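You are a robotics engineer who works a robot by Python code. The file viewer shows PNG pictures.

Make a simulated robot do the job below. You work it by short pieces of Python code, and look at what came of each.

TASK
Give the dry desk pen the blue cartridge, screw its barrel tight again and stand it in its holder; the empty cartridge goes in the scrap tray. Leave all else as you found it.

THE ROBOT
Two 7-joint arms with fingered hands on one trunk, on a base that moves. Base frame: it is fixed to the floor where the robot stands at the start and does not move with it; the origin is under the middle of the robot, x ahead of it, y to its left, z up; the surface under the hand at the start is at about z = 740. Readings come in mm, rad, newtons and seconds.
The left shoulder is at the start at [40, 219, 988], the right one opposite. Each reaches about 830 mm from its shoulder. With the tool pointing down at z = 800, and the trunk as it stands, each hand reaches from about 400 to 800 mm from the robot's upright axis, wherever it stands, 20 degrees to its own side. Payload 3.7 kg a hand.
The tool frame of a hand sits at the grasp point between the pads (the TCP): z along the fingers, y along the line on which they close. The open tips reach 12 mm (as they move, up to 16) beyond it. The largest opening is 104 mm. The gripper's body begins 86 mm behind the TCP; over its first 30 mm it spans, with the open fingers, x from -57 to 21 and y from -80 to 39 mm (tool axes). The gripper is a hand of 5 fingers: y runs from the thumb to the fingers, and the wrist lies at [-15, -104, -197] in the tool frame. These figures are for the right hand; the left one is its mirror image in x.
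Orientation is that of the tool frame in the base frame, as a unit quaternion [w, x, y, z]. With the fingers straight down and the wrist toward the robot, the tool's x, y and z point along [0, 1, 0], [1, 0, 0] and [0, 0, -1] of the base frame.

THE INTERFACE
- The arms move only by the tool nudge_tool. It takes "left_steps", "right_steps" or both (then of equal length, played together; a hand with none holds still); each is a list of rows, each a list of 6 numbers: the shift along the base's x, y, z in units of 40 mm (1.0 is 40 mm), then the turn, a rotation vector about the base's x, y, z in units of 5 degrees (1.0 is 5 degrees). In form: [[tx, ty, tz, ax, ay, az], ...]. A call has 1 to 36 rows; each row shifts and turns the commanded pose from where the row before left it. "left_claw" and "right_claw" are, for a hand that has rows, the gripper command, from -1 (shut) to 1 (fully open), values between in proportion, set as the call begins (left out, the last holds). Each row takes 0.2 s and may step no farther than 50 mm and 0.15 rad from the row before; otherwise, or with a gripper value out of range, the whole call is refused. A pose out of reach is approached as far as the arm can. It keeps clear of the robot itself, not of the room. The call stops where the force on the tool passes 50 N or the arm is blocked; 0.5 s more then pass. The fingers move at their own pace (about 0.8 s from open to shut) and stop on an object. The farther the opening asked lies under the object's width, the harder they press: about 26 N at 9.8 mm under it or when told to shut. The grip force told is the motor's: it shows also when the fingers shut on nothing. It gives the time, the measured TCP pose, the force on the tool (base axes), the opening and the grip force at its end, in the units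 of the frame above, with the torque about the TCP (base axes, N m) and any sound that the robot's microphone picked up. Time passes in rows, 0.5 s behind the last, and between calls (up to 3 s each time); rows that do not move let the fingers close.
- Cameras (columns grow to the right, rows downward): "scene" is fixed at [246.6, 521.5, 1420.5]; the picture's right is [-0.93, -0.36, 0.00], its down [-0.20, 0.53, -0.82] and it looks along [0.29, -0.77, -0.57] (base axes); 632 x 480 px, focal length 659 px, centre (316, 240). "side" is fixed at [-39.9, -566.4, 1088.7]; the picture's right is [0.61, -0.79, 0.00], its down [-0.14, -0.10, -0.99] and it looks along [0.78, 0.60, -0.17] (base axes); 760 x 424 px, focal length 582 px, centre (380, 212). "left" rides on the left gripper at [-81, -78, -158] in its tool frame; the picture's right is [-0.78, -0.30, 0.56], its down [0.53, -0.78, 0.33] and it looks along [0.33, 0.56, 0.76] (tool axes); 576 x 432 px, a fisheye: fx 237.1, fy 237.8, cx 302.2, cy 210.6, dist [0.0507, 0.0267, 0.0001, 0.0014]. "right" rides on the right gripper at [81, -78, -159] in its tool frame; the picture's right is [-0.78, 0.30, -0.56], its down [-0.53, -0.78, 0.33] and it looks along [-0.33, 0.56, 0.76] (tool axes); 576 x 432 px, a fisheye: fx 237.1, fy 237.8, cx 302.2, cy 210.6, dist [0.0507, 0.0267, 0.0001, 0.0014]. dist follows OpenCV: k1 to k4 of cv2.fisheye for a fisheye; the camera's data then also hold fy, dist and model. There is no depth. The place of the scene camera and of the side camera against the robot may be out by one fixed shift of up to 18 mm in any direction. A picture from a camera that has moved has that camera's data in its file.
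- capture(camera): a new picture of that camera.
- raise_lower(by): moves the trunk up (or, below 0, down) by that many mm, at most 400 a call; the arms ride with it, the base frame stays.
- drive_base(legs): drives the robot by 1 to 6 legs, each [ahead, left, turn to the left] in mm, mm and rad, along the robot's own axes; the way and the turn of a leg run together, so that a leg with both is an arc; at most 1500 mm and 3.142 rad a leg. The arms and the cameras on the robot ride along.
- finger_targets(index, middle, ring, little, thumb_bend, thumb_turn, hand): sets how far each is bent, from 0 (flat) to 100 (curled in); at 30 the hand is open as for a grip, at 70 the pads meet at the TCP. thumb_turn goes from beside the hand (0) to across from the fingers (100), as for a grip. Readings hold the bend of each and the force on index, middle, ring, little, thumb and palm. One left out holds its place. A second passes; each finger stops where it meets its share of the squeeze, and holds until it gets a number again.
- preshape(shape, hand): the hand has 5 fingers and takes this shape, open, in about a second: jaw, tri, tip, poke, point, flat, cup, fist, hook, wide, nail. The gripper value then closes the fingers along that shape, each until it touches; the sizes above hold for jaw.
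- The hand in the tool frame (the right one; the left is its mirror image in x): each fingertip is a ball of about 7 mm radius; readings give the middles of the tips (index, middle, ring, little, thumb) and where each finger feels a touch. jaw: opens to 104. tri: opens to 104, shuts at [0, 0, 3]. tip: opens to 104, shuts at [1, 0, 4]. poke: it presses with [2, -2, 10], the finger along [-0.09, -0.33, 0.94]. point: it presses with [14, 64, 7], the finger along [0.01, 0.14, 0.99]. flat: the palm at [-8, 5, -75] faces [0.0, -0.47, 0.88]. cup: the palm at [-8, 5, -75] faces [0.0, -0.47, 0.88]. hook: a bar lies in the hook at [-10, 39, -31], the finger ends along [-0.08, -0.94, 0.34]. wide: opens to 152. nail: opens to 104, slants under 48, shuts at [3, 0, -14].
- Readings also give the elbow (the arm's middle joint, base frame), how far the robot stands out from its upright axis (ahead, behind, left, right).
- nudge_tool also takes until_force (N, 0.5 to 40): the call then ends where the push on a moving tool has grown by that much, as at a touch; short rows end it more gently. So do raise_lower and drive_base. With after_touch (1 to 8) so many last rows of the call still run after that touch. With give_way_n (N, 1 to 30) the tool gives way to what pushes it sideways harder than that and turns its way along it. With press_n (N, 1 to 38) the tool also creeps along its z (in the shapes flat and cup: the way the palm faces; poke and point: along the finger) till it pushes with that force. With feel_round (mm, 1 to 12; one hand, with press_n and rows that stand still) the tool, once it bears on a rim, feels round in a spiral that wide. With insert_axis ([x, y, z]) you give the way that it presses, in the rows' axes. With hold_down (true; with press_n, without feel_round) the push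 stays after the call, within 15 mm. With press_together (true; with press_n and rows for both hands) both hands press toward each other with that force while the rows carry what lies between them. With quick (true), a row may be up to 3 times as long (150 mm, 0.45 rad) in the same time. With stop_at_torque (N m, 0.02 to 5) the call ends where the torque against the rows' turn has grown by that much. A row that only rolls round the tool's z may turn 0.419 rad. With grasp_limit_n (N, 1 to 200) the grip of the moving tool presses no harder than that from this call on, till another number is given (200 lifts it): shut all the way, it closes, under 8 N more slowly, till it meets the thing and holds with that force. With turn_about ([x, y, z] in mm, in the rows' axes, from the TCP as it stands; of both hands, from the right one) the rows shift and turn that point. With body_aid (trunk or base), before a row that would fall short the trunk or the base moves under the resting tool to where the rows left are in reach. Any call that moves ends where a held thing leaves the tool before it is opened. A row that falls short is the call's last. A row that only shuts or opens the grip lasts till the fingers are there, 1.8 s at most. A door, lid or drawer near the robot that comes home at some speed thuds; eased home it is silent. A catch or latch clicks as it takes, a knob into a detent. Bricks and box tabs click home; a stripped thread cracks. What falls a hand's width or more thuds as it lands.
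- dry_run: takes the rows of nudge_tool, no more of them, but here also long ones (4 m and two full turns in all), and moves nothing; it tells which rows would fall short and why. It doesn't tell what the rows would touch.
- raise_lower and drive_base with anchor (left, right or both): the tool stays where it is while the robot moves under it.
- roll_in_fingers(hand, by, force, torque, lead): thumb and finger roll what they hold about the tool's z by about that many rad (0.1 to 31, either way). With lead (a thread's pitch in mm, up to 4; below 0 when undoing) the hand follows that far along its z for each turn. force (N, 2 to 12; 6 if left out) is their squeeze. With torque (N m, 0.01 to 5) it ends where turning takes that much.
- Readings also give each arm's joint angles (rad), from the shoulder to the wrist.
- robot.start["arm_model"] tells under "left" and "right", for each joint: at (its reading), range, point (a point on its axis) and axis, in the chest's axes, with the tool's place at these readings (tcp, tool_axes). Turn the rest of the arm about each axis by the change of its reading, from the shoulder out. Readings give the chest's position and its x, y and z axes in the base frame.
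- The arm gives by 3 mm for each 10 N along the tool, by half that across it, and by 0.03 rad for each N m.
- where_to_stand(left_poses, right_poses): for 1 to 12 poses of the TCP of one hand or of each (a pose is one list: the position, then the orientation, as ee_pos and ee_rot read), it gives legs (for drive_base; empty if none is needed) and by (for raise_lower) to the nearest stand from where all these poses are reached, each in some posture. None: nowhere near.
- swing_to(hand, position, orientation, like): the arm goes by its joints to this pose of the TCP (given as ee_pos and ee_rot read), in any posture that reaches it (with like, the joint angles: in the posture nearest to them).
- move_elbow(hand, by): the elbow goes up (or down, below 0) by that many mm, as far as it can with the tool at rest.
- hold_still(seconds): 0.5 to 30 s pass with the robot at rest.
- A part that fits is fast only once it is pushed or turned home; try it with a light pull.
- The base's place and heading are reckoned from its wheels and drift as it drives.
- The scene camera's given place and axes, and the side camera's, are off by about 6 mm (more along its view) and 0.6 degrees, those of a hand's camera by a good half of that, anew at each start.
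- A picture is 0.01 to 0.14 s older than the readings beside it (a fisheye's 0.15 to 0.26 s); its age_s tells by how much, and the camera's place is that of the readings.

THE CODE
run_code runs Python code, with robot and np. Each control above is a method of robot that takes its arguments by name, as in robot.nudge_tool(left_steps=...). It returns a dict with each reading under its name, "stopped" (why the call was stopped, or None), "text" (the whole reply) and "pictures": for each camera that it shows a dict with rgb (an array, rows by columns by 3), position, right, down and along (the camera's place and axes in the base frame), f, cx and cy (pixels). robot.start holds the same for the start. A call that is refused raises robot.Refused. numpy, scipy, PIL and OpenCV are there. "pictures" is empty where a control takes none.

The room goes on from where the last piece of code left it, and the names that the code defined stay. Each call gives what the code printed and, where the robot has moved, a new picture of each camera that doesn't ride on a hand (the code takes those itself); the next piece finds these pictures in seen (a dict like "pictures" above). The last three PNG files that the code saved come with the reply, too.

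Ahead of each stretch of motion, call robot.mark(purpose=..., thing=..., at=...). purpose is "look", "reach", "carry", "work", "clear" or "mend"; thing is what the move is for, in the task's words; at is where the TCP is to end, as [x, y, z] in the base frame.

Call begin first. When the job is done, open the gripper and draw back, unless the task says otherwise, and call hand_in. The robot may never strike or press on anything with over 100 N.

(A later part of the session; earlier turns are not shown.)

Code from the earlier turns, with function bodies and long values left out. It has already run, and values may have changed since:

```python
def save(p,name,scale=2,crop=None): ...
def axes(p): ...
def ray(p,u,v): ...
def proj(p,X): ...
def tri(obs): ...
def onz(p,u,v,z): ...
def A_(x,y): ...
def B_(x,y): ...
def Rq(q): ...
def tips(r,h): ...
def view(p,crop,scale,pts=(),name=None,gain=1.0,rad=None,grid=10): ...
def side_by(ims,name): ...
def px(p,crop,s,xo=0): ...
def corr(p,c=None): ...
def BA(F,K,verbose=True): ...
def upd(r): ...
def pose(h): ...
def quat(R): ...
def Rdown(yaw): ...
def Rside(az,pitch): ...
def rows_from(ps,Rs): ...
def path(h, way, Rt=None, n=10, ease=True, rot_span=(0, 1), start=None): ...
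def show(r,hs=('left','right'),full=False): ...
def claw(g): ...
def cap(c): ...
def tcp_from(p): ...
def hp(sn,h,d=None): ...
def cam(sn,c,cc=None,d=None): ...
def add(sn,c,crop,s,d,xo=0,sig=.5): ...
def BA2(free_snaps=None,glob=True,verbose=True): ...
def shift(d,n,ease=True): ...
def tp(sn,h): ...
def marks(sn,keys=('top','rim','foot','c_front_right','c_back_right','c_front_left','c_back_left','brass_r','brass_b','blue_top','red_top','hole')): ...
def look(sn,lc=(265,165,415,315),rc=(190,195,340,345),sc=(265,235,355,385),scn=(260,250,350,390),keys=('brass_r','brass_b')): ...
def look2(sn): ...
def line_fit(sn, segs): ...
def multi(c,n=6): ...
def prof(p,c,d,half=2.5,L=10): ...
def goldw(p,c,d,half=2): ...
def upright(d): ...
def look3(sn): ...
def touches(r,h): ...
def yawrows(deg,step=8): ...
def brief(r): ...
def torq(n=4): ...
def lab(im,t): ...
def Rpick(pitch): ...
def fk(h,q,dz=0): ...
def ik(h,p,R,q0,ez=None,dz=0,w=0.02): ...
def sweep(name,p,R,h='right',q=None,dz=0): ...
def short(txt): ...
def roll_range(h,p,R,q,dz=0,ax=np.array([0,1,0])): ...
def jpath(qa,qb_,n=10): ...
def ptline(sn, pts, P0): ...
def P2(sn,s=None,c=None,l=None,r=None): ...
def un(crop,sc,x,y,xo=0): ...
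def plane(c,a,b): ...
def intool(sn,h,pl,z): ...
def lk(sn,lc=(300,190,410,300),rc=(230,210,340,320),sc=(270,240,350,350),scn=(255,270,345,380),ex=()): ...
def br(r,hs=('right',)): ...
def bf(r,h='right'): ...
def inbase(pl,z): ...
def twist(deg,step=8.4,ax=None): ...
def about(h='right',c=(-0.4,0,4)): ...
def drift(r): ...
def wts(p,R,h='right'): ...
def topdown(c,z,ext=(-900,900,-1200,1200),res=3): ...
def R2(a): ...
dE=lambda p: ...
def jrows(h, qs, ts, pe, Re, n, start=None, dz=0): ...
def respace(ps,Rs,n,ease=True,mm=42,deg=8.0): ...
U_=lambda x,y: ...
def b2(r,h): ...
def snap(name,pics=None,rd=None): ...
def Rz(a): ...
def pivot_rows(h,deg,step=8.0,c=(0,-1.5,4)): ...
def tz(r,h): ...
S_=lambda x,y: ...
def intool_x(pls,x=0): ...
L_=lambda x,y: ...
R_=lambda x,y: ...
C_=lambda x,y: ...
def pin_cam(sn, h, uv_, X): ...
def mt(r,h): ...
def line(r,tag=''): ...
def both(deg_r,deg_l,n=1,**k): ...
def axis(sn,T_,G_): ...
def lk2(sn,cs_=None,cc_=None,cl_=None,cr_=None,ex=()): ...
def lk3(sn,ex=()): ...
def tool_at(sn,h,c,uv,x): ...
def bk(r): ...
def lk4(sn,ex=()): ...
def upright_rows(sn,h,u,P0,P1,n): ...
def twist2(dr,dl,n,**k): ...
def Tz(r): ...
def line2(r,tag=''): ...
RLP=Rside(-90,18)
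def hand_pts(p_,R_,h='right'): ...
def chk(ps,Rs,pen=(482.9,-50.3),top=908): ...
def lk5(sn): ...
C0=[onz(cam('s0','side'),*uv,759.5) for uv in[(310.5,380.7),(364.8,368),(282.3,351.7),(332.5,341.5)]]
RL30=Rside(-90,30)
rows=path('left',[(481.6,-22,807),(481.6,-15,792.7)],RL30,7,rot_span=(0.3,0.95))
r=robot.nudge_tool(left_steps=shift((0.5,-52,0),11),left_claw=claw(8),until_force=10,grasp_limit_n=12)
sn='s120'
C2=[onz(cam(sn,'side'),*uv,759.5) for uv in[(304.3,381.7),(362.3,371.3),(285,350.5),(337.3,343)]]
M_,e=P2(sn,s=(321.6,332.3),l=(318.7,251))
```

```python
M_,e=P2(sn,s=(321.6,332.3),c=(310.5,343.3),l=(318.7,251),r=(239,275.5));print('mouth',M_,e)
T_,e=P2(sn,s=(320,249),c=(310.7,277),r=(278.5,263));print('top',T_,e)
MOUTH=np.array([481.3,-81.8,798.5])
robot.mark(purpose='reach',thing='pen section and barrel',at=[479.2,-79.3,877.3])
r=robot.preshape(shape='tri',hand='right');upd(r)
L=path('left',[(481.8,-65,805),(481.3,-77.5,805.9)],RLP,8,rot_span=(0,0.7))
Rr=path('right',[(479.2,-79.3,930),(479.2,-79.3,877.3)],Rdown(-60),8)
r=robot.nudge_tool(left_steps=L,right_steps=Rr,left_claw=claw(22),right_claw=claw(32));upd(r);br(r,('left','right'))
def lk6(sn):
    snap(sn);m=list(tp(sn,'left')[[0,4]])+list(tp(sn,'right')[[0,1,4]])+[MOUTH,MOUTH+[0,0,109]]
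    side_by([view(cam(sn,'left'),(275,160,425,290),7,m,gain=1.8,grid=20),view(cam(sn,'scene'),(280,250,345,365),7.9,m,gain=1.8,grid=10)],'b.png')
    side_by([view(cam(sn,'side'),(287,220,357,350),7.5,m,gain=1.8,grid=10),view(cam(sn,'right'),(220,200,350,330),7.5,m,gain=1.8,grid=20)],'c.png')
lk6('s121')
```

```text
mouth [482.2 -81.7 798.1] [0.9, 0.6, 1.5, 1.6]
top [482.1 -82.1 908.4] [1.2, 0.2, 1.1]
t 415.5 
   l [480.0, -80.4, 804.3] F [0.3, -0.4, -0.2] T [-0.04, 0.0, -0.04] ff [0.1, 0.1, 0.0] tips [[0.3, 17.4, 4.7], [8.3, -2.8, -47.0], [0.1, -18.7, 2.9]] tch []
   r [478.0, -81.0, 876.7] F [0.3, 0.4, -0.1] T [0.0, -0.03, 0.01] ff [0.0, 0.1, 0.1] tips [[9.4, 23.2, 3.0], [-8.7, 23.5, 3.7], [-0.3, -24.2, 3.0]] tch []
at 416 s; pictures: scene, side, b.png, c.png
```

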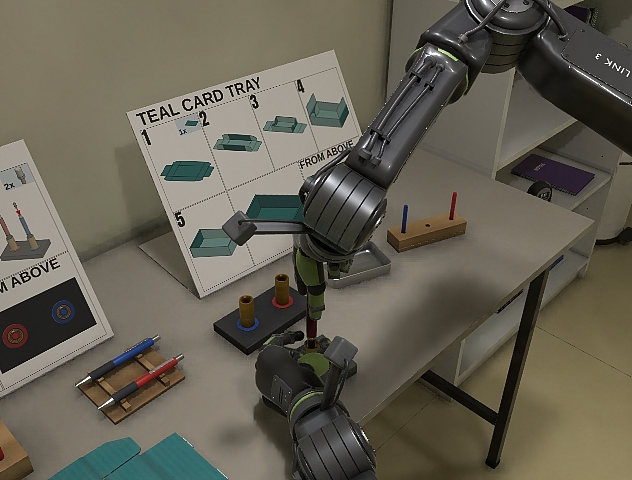

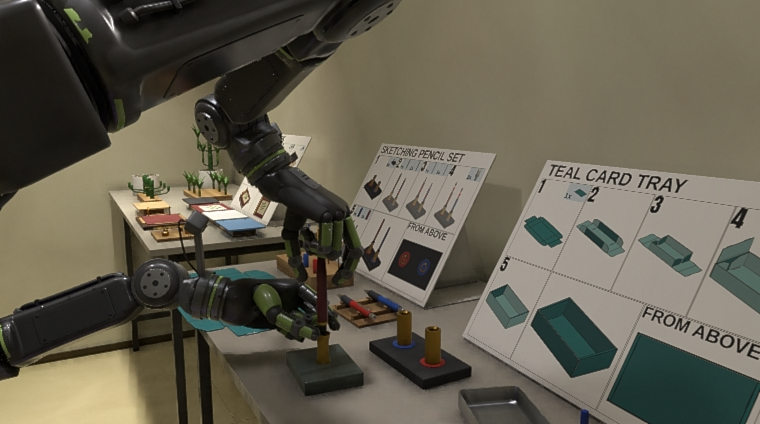

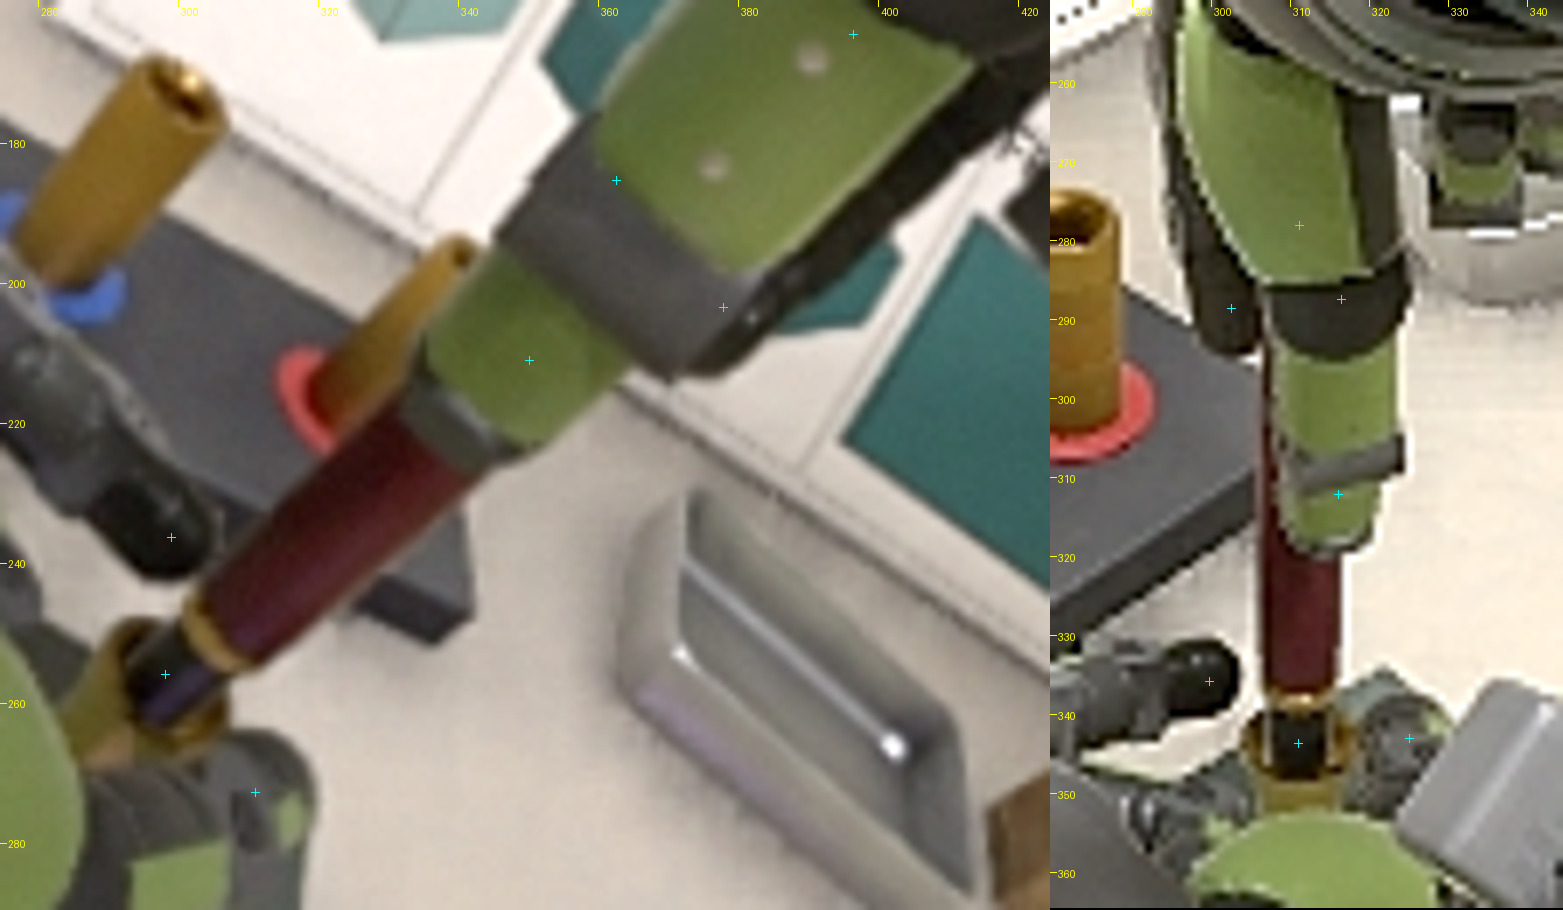

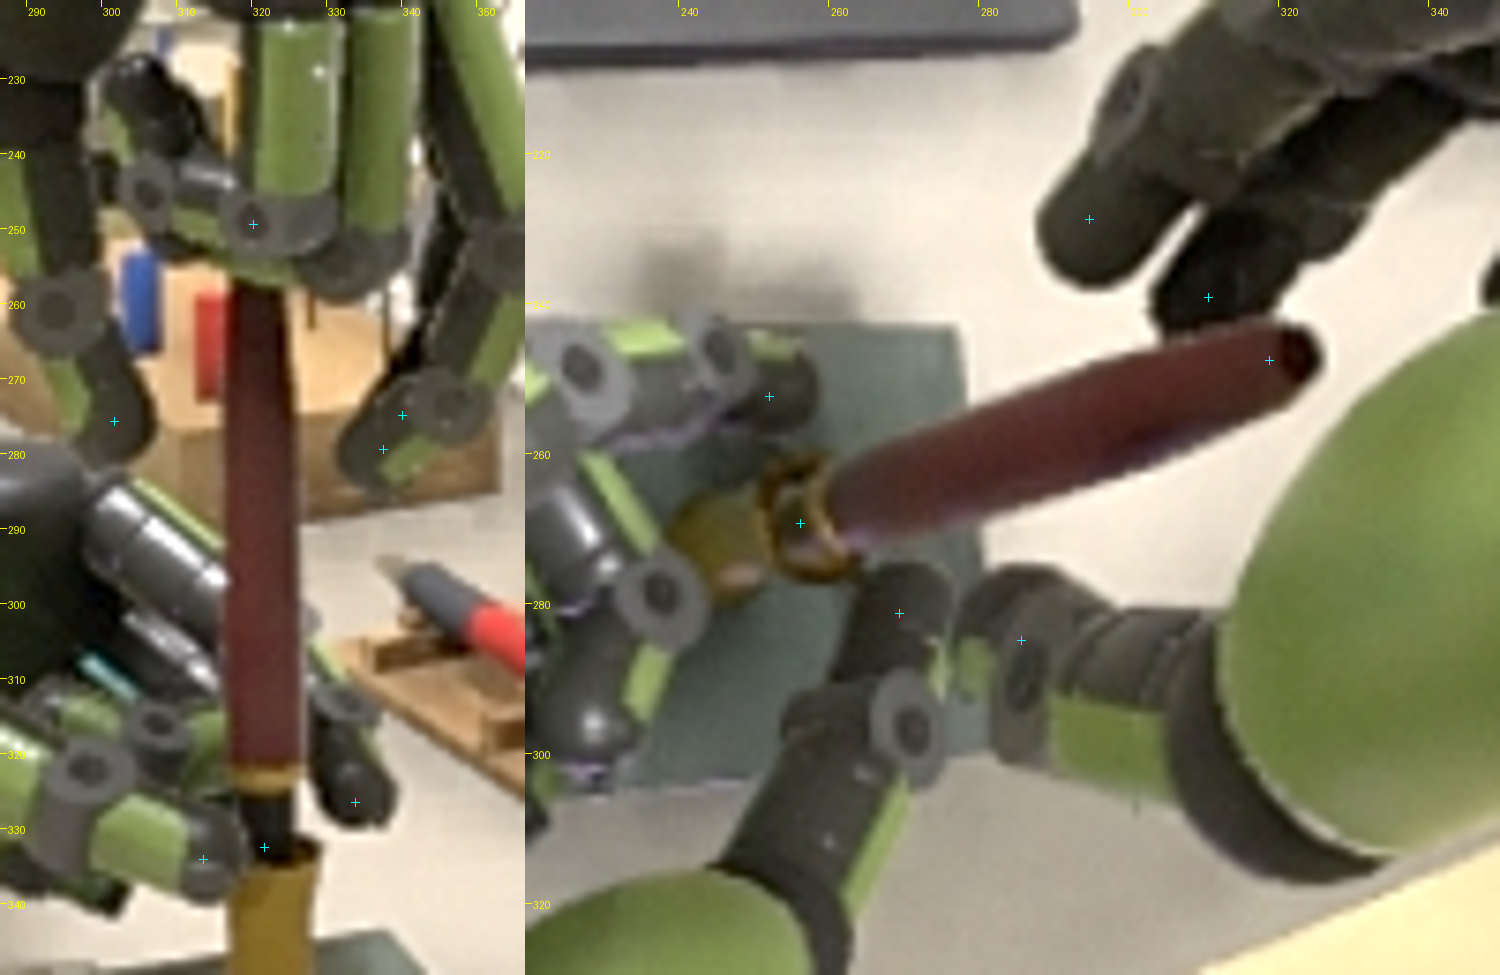

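```python
a=view(cam('s115','left'),(285,230,325,275),20,[],gain=2.2,grid=5);b=view(cam('s121','left'),(285,230,325,275),20,[],gain=2.2,grid=5);side_by([a,b],'a.png')
sn='s121';m=list(tp(sn,'left')[[0,4]])+[MOUTH,MOUTH+[0,0,4.5],MOUTH+[0,0,12]]
side_by([view(cam(sn,'right'),(240,242,285,292),18,m,gain=2.2,grid=5),view(cam(sn,'scene'),(290,322,335,357),22,m,gain=2.0,grid=5)],'b.png')
view(cam(sn,'side'),(300,315,345,345),26,m,gain=2.0,grid=5,name='c.png')
```

```text
at 416 s; pictures: a.png, b.png, c.png
```

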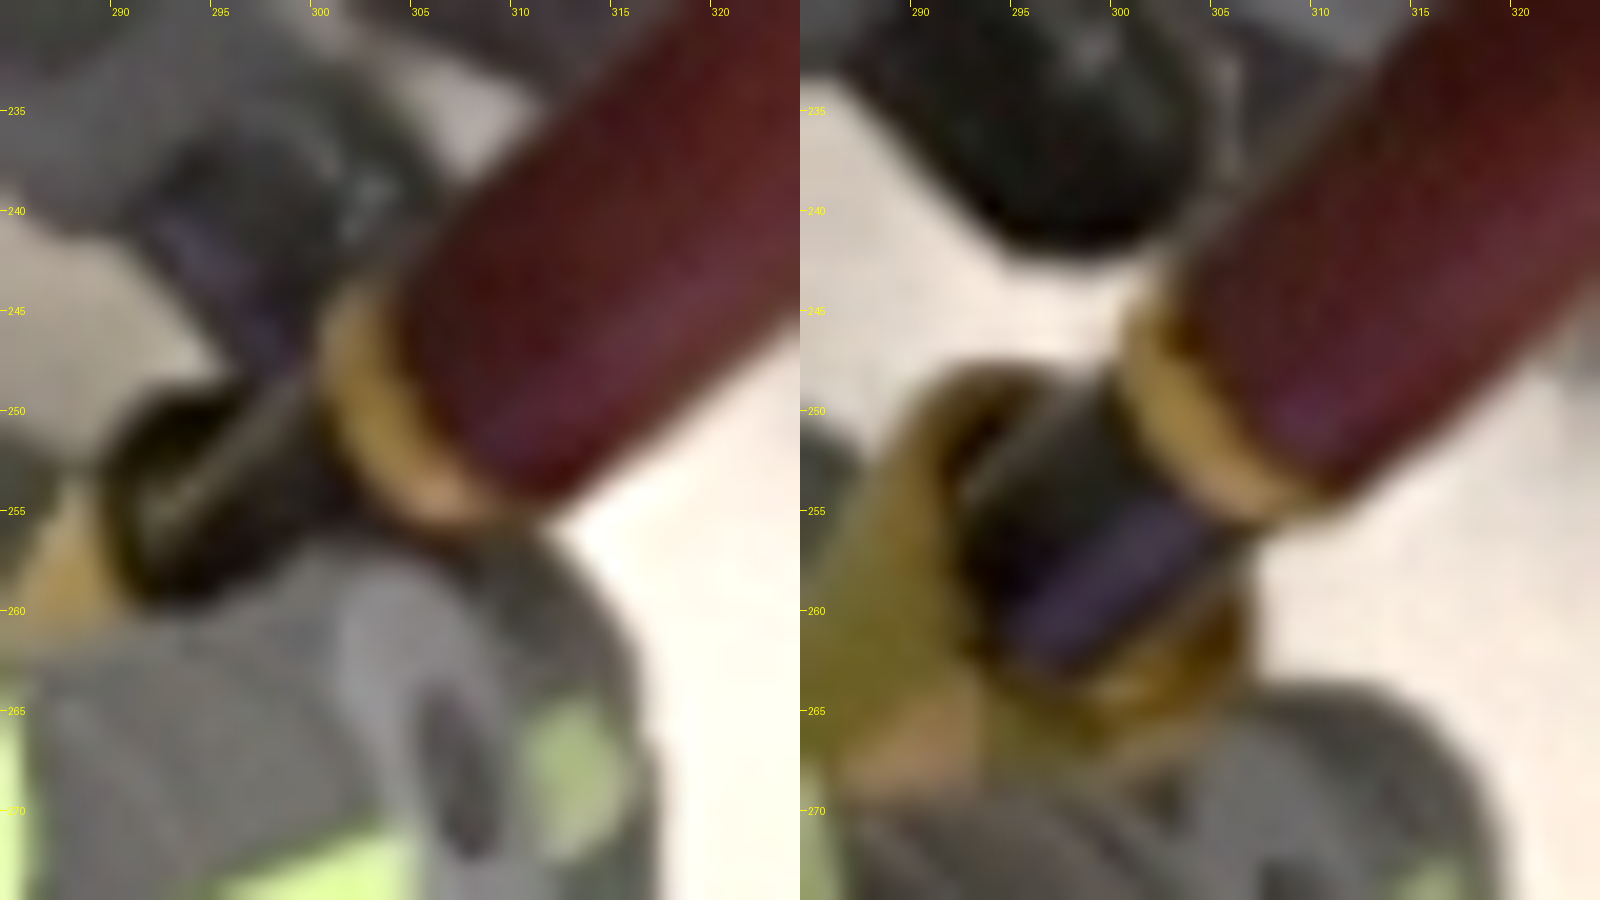

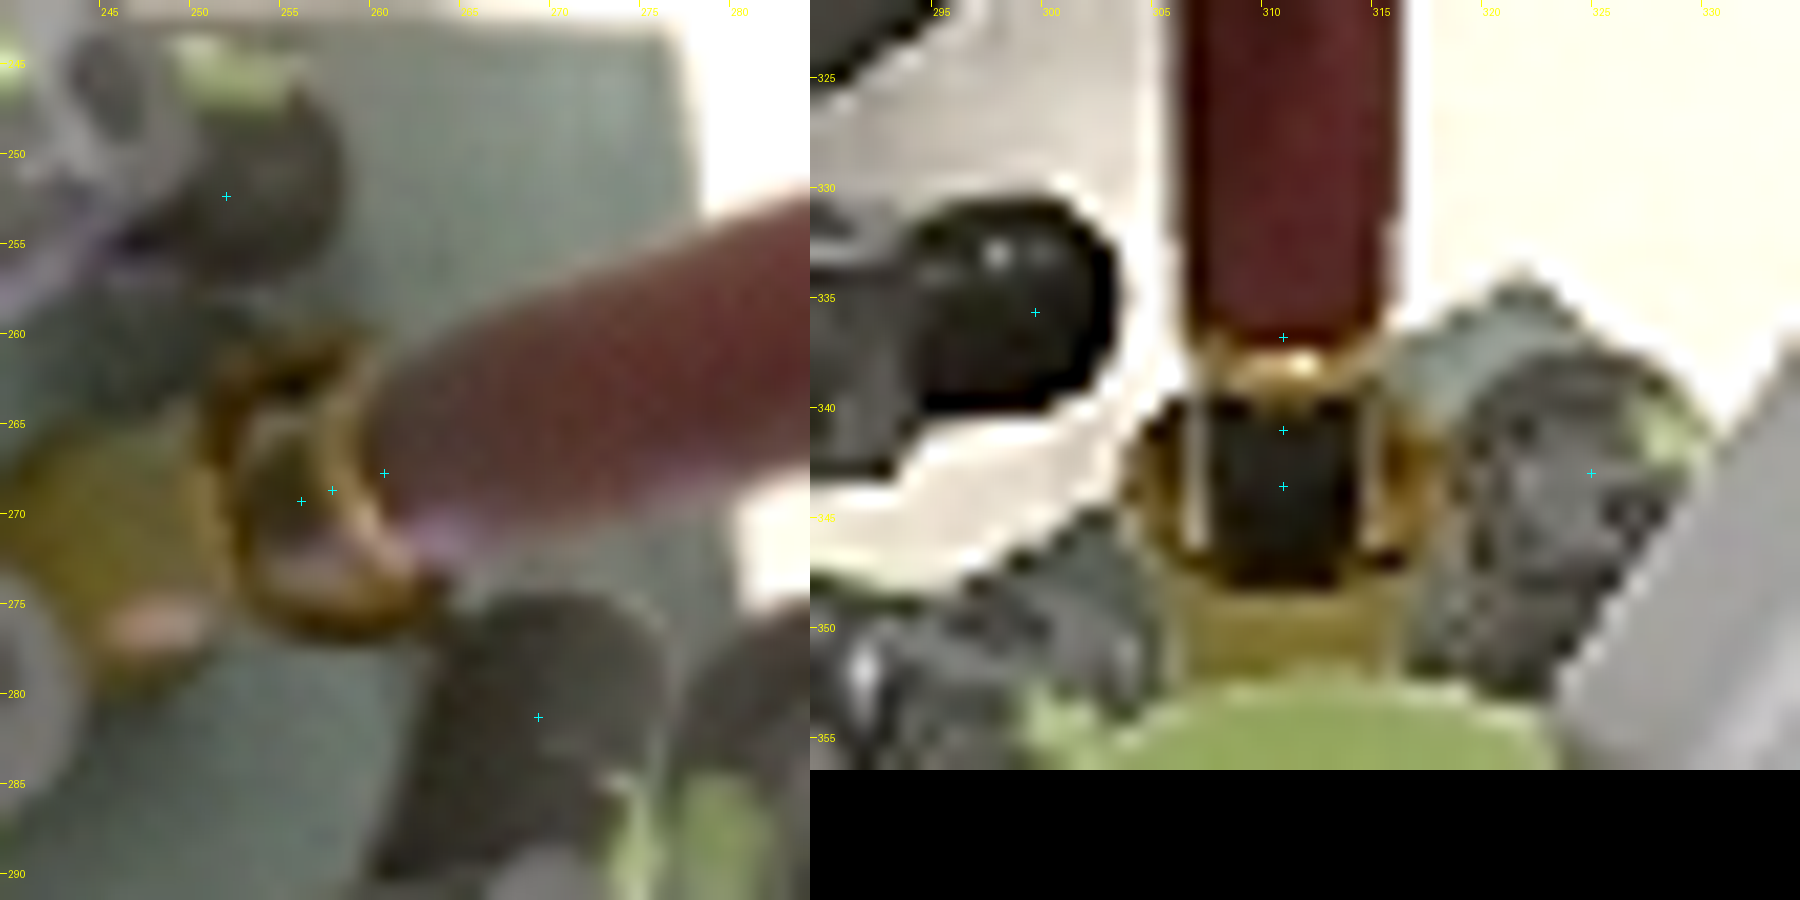

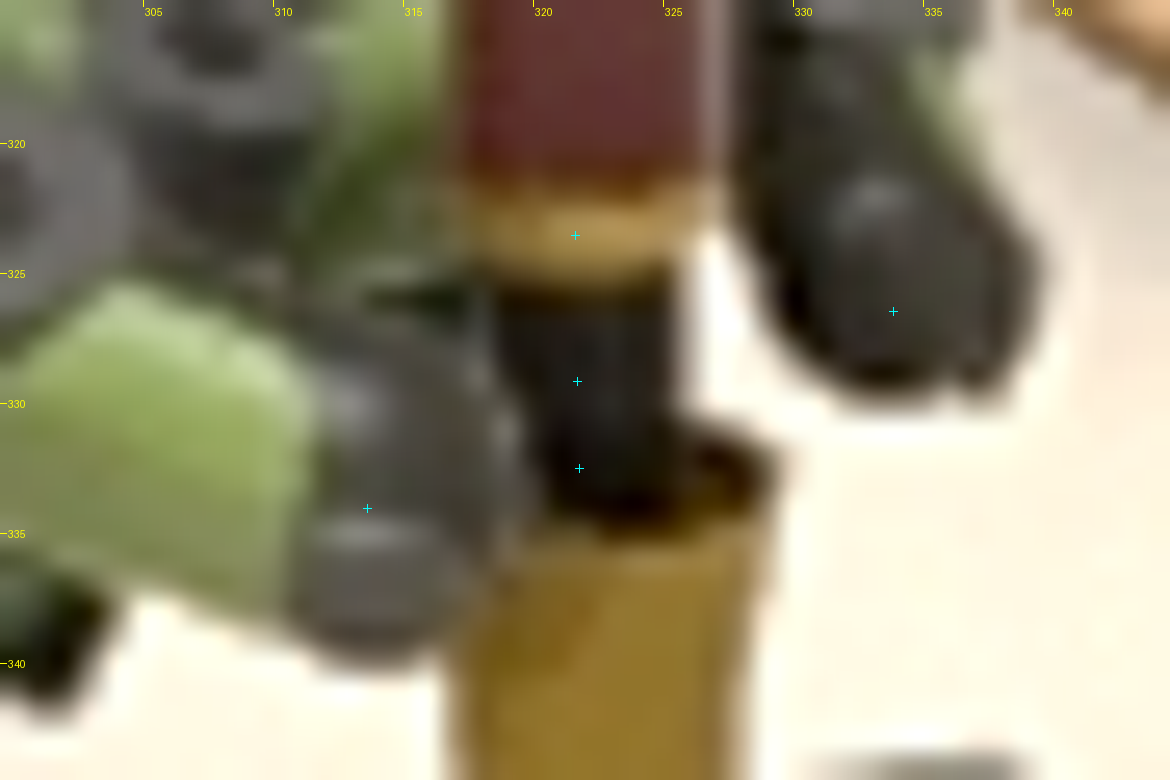

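```python
robot.mark(purpose='reach',thing='pen section',at=[479.1,-77.7,805.9])
r=robot.nudge_tool(left_steps=shift((-0.9,2.7,1.6),1));upd(r);b2(r,'left')
r=robot.nudge_tool(left_steps=[[0]*6]*2,left_claw=-1,grasp_limit_n=7);upd(r);b2(r,'left')
lk6('s122')
```

```text
t 416.1  l [480.3, -75.1, 805.5] F [-0.2, -0.2, 0.1] T [0.01, 0.01, -0.01] ff [0.1, 0.1] tips [[0.3, 17.4, 4.7], [0.1, -18.7, 2.9]] tch [] []
t 417.8  l [480.2, -75.6, 805.6] F [-0.25, -0.06, 0.14] T [0.04, -0.01, -0.01] ff [6.1, 6.1] tips [[-0.9, 9.0, 4.2], [0.0, -12.1, 2.5]] tch [[-1.4, 3.9, 3.8], [-0.7, -6.0, 3.2]] []
at 418 s; pictures: scene, side, b.png, c.png
```

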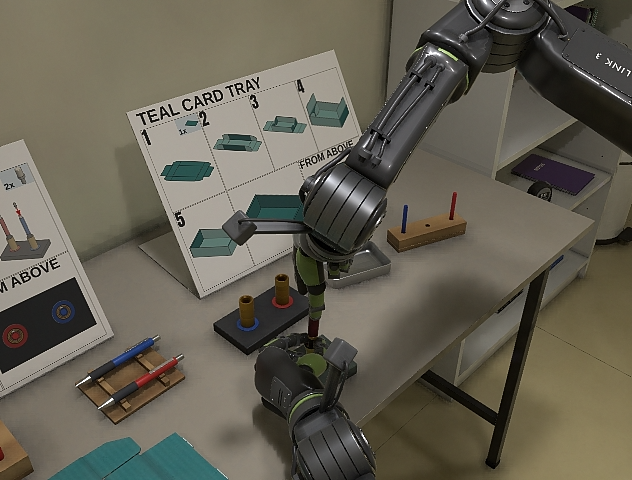

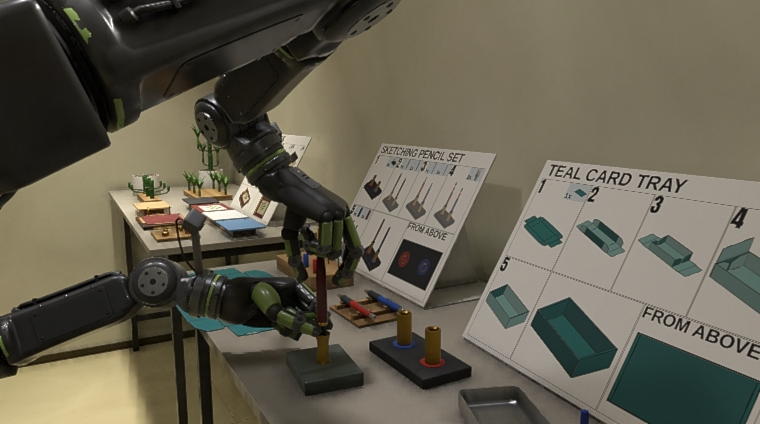

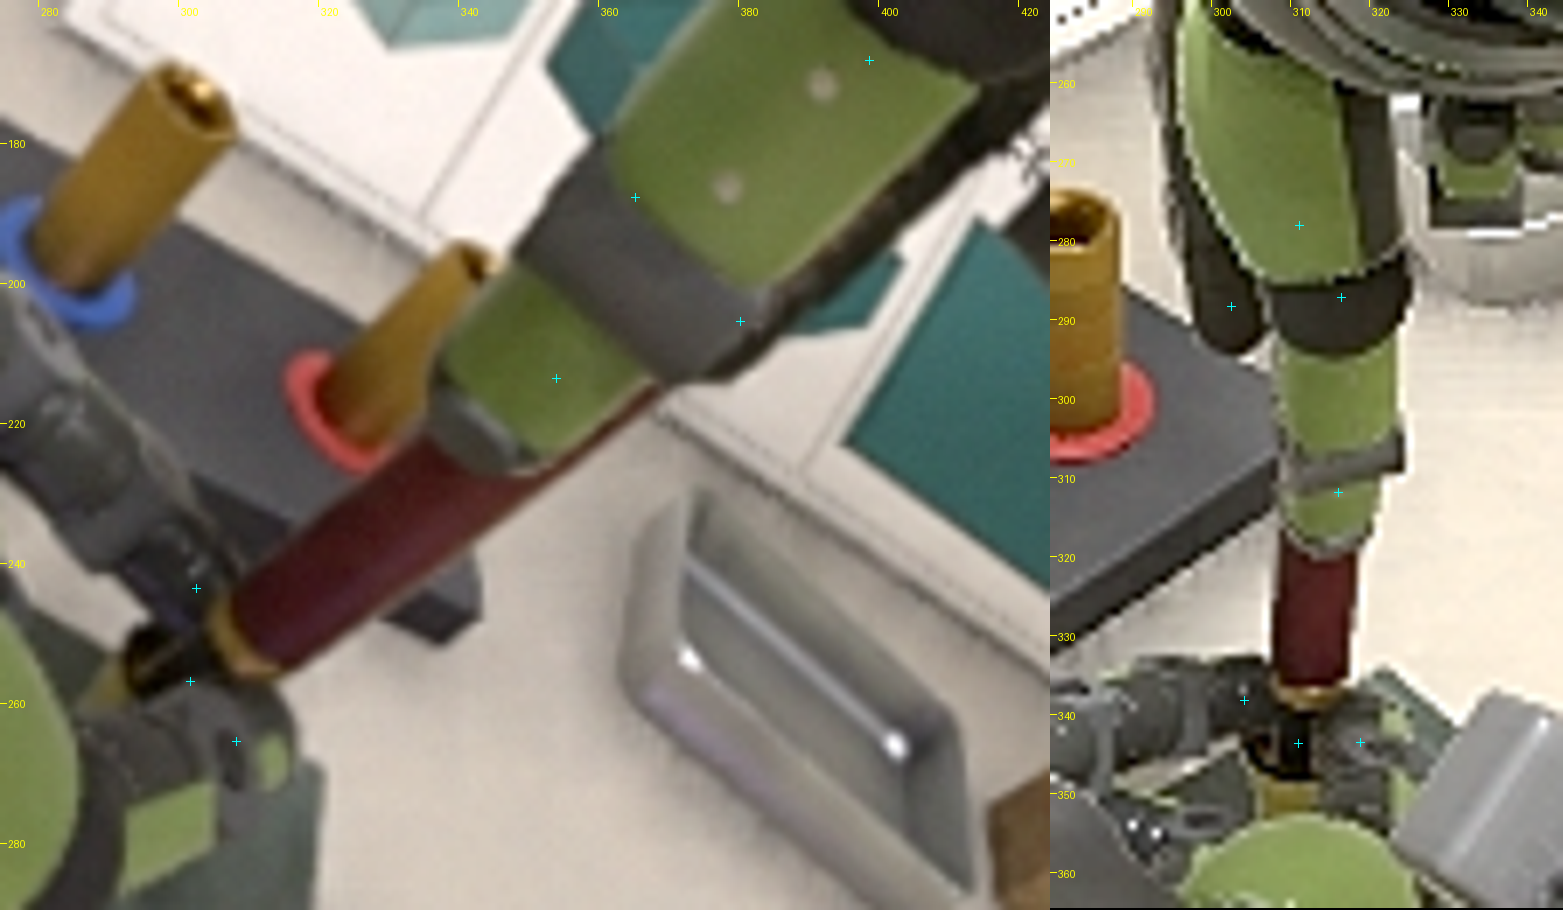

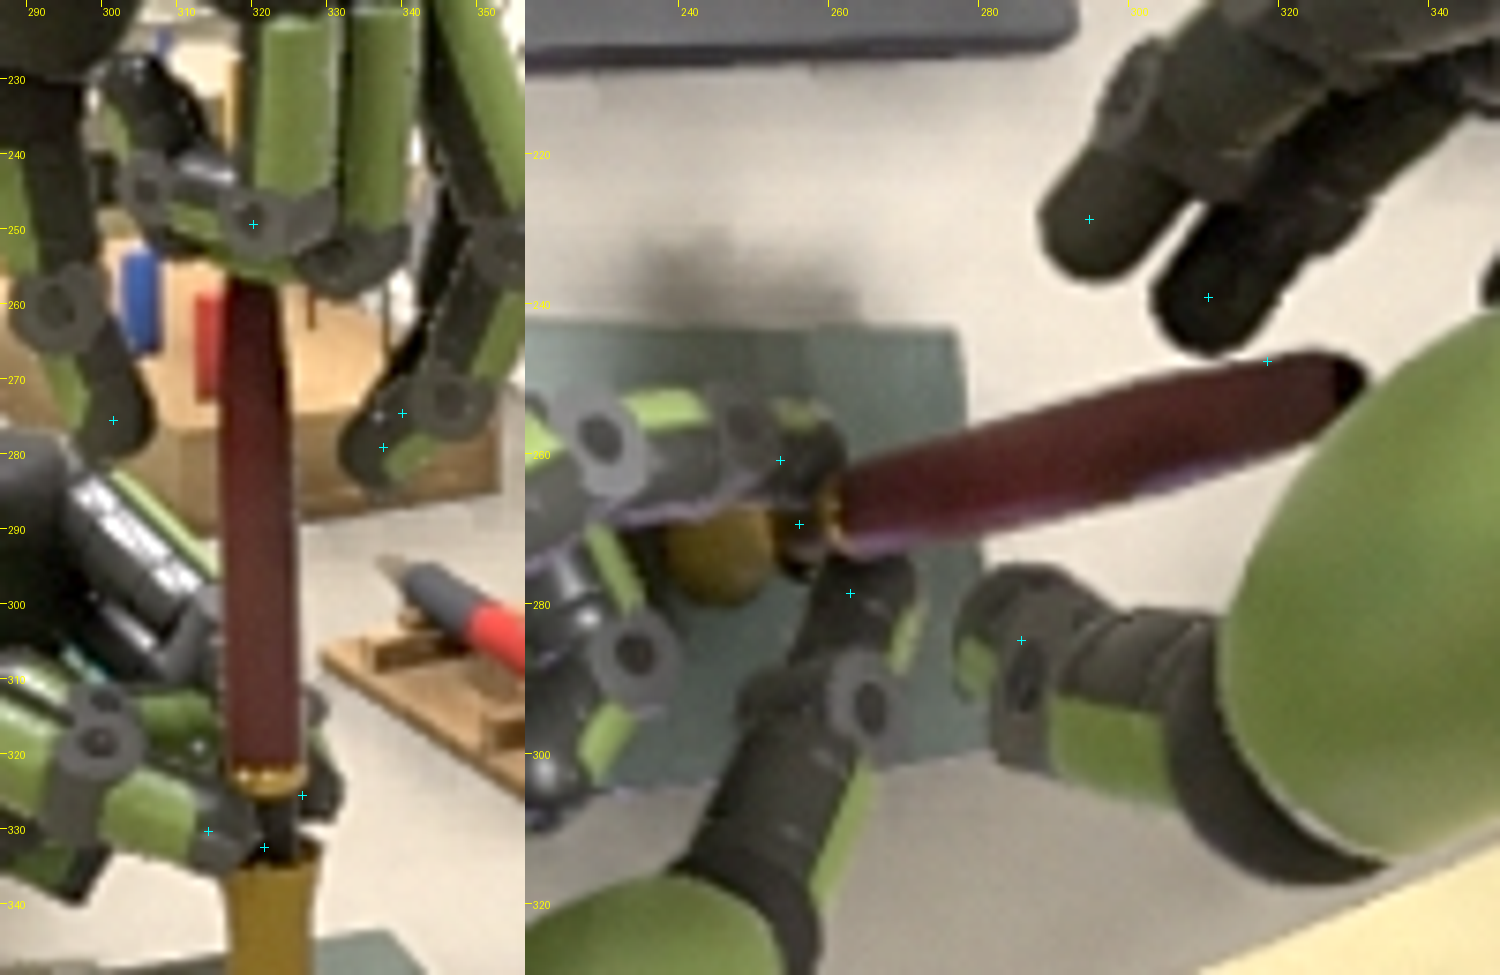

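```python
robot.mark(purpose='work',thing='pen barrel',at=[478,-81,878])
r=robot.nudge_tool(left_steps=shift((1.1,0,0),1)+[[0]*6],right_steps=[[0]*6]*2,right_claw=-1,grasp_limit_n=9);upd(r);br(r,('left','right'))
lk6('s123')
```

```text
t 418.7 
   l [481.6, -76.0, 805.8] F [-1.1, 2.6, -0.3] T [-0.02, 0.0, -0.03] ff [7.3, 0.1, 8.7] tips [[-0.9, 9.0, 4.2], [7.8, -1.7, -57.7], [-0.1, -11.4, 1.7]] tch [[-2.1, 3.6, 4.6], [-0.9, -6.1, 4.0]]
   r [478.0, -80.8, 877.1] F [0.0, -0.9, 0.6] T [-0.01, 0.0, -0.04] ff [0.1, 0.5, 0.0] tips [[9.1, 13.7, 4.1], [-9.2, 11.2, 3.8], [-0.5, -14.3, 2.8]] tch [[-4.4, 7.5, 4.4]]
at 419 s; pictures: scene, side, b.png, c.png
```

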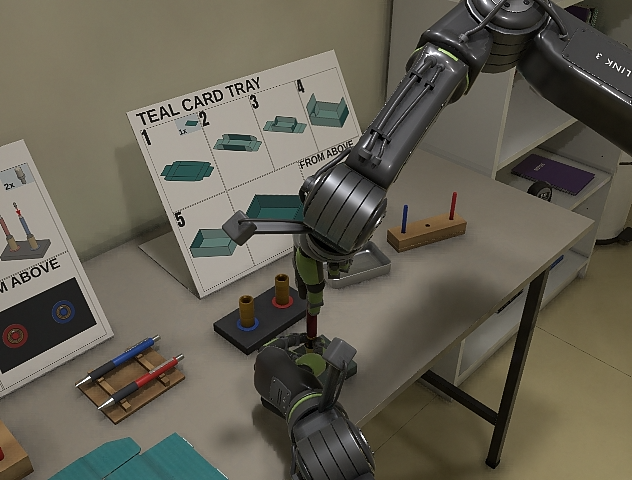

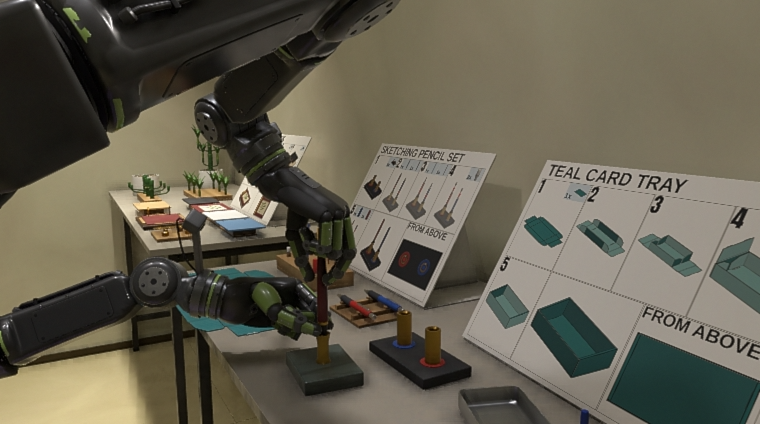

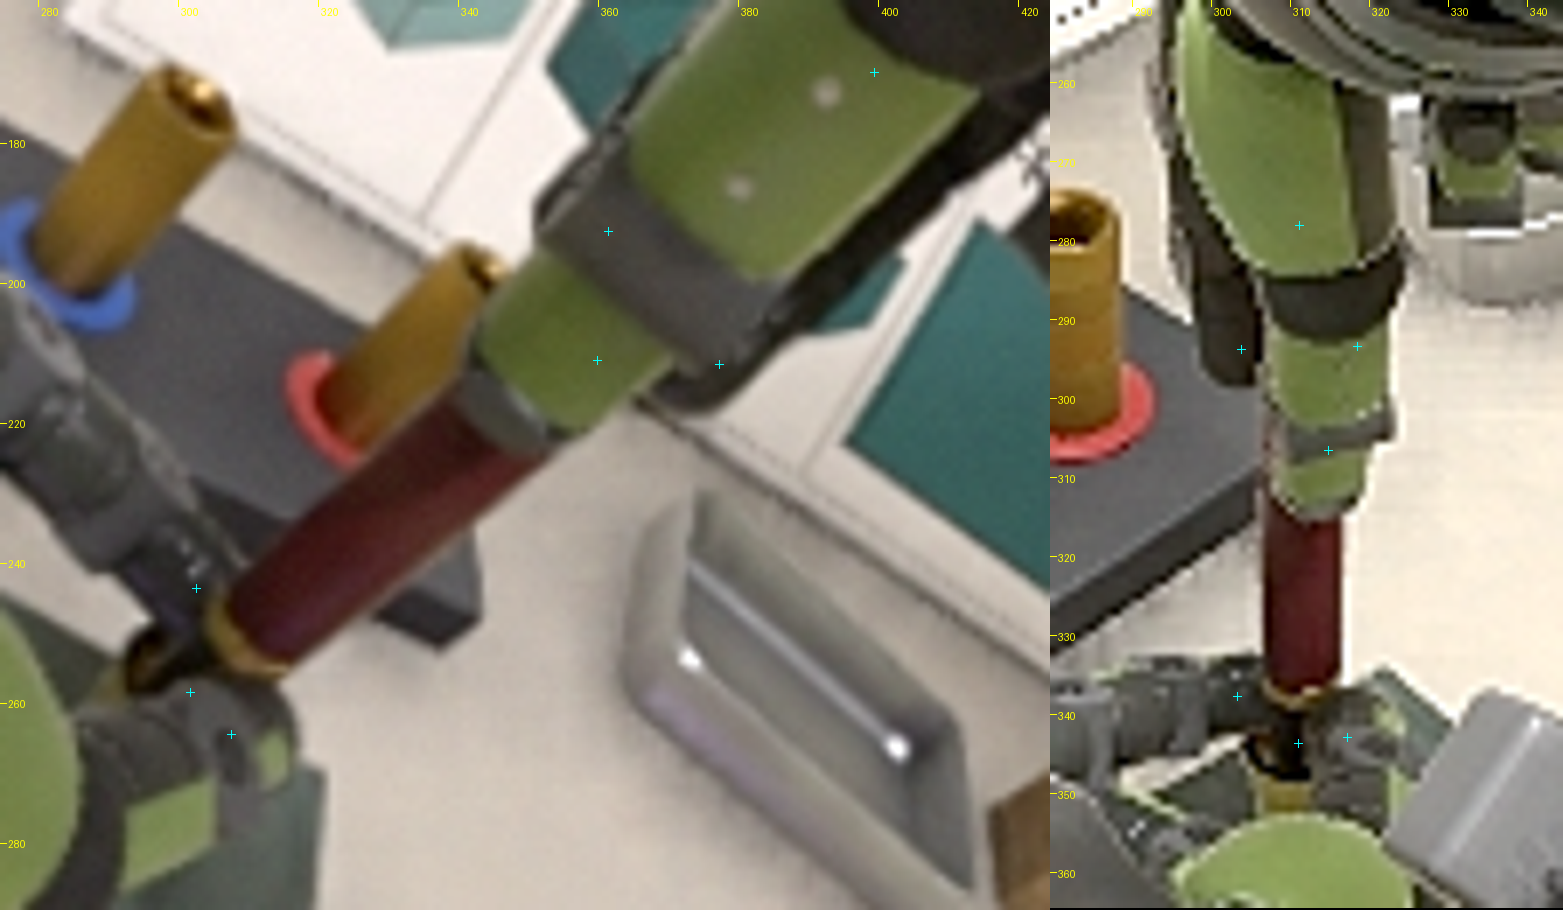

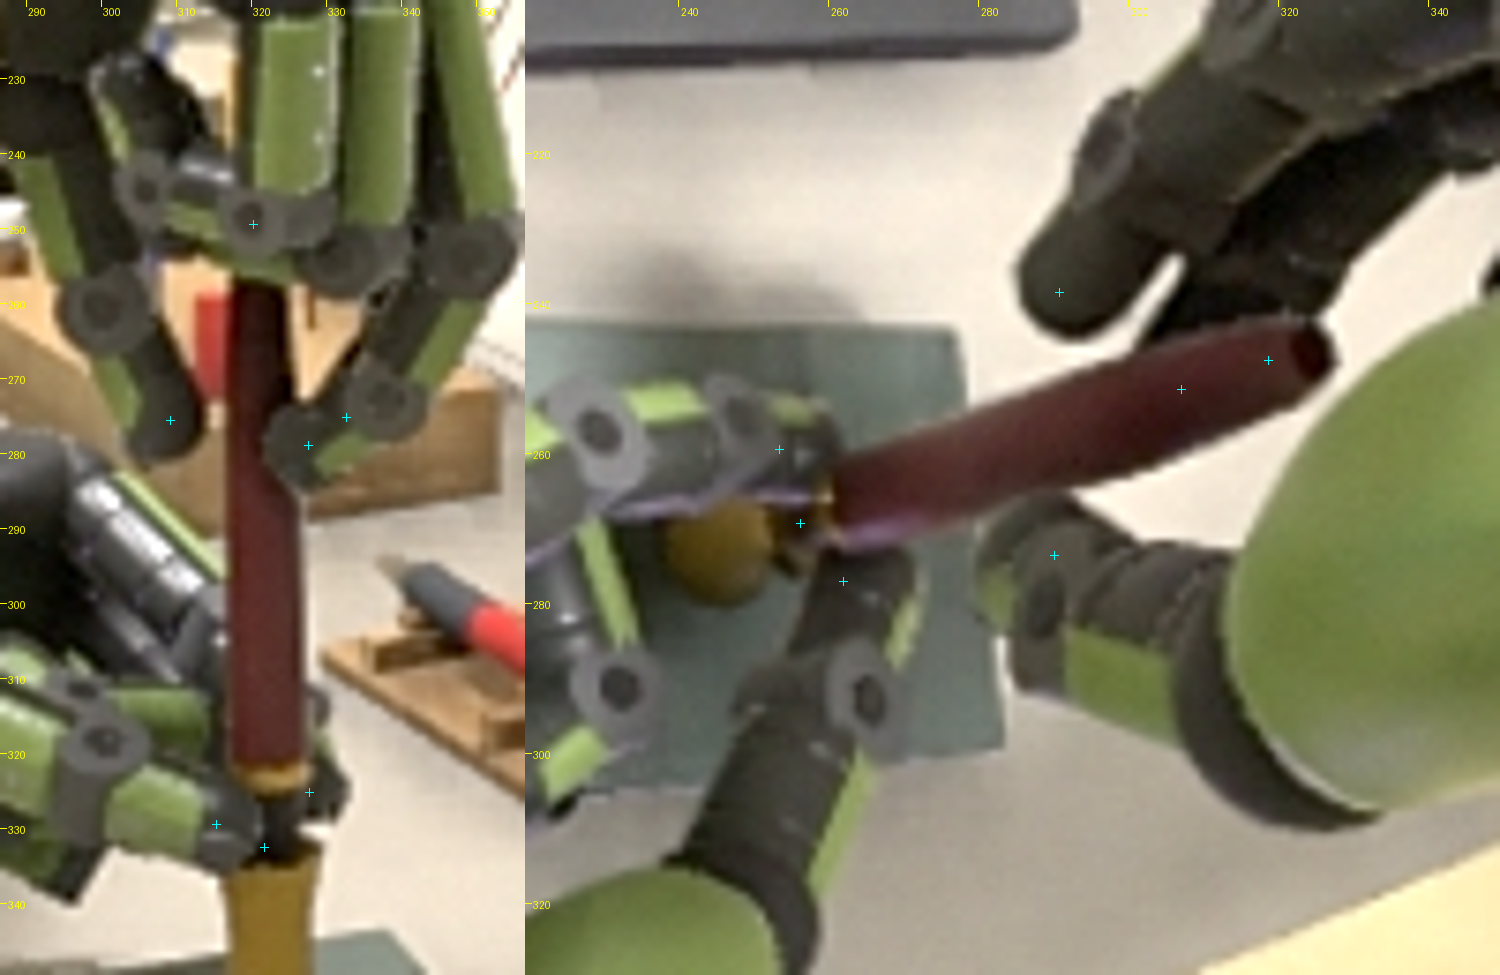

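```python
robot.mark(purpose='mend',thing='pen section',at=[481.6,-77.3,805.8])
r=robot.nudge_tool(left_steps=[[0]*6]+shift((0,-1.3,0),1),right_steps=[[0]*6]*2,left_claw=claw(16),grasp_limit_n=9);upd(r);br(r,('left','right'))
def lz(sn):
    snap(sn);m=list(tp(sn,'left')[[0,4]])+[MOUTH]
    side_by([view(cam(sn,'right'),(240,242,285,292),18,m,gain=2.2,grid=5),view(cam(sn,'scene'),(290,322,335,357),22,m,gain=2.0,grid=5)],'b.png')
    side_by([view(cam(sn,'side'),(305,315,340,345),26,m,gain=2.0,grid=5),view(cam(sn,'left'),(285,230,325,275),20,[],gain=2.2,grid=5)],'c.png')
lz('s124')
```

```text
t 420.3 
   l [482.0, -77.2, 805.6] F [0.4, 0.3, -0.5] T [-0.03, 0.03, 0.02] ff [0.0, 0.1, 0.1] tips [[-0.1, 14.8, 4.0], [9.2, -3.9, -51.3], [0.9, -15.9, 3.1]] tch []
   r [478.0, -81.0, 877.0] F [-0.3, -0.1, 0.7] T [0.0, 0.02, -0.02] ff [3.3, 3.0, 6.0] tips [[9.0, 10.4, 3.9], [-8.6, 6.5, 4.0], [0.5, -11.6, 3.0]] tch [[6.1, 6.3, 5.0], [-5.1, 4.4, 4.8], [0.9, -6.0, 3.0]]
at 420 s; pictures: scene, side, b.png, c.png
```

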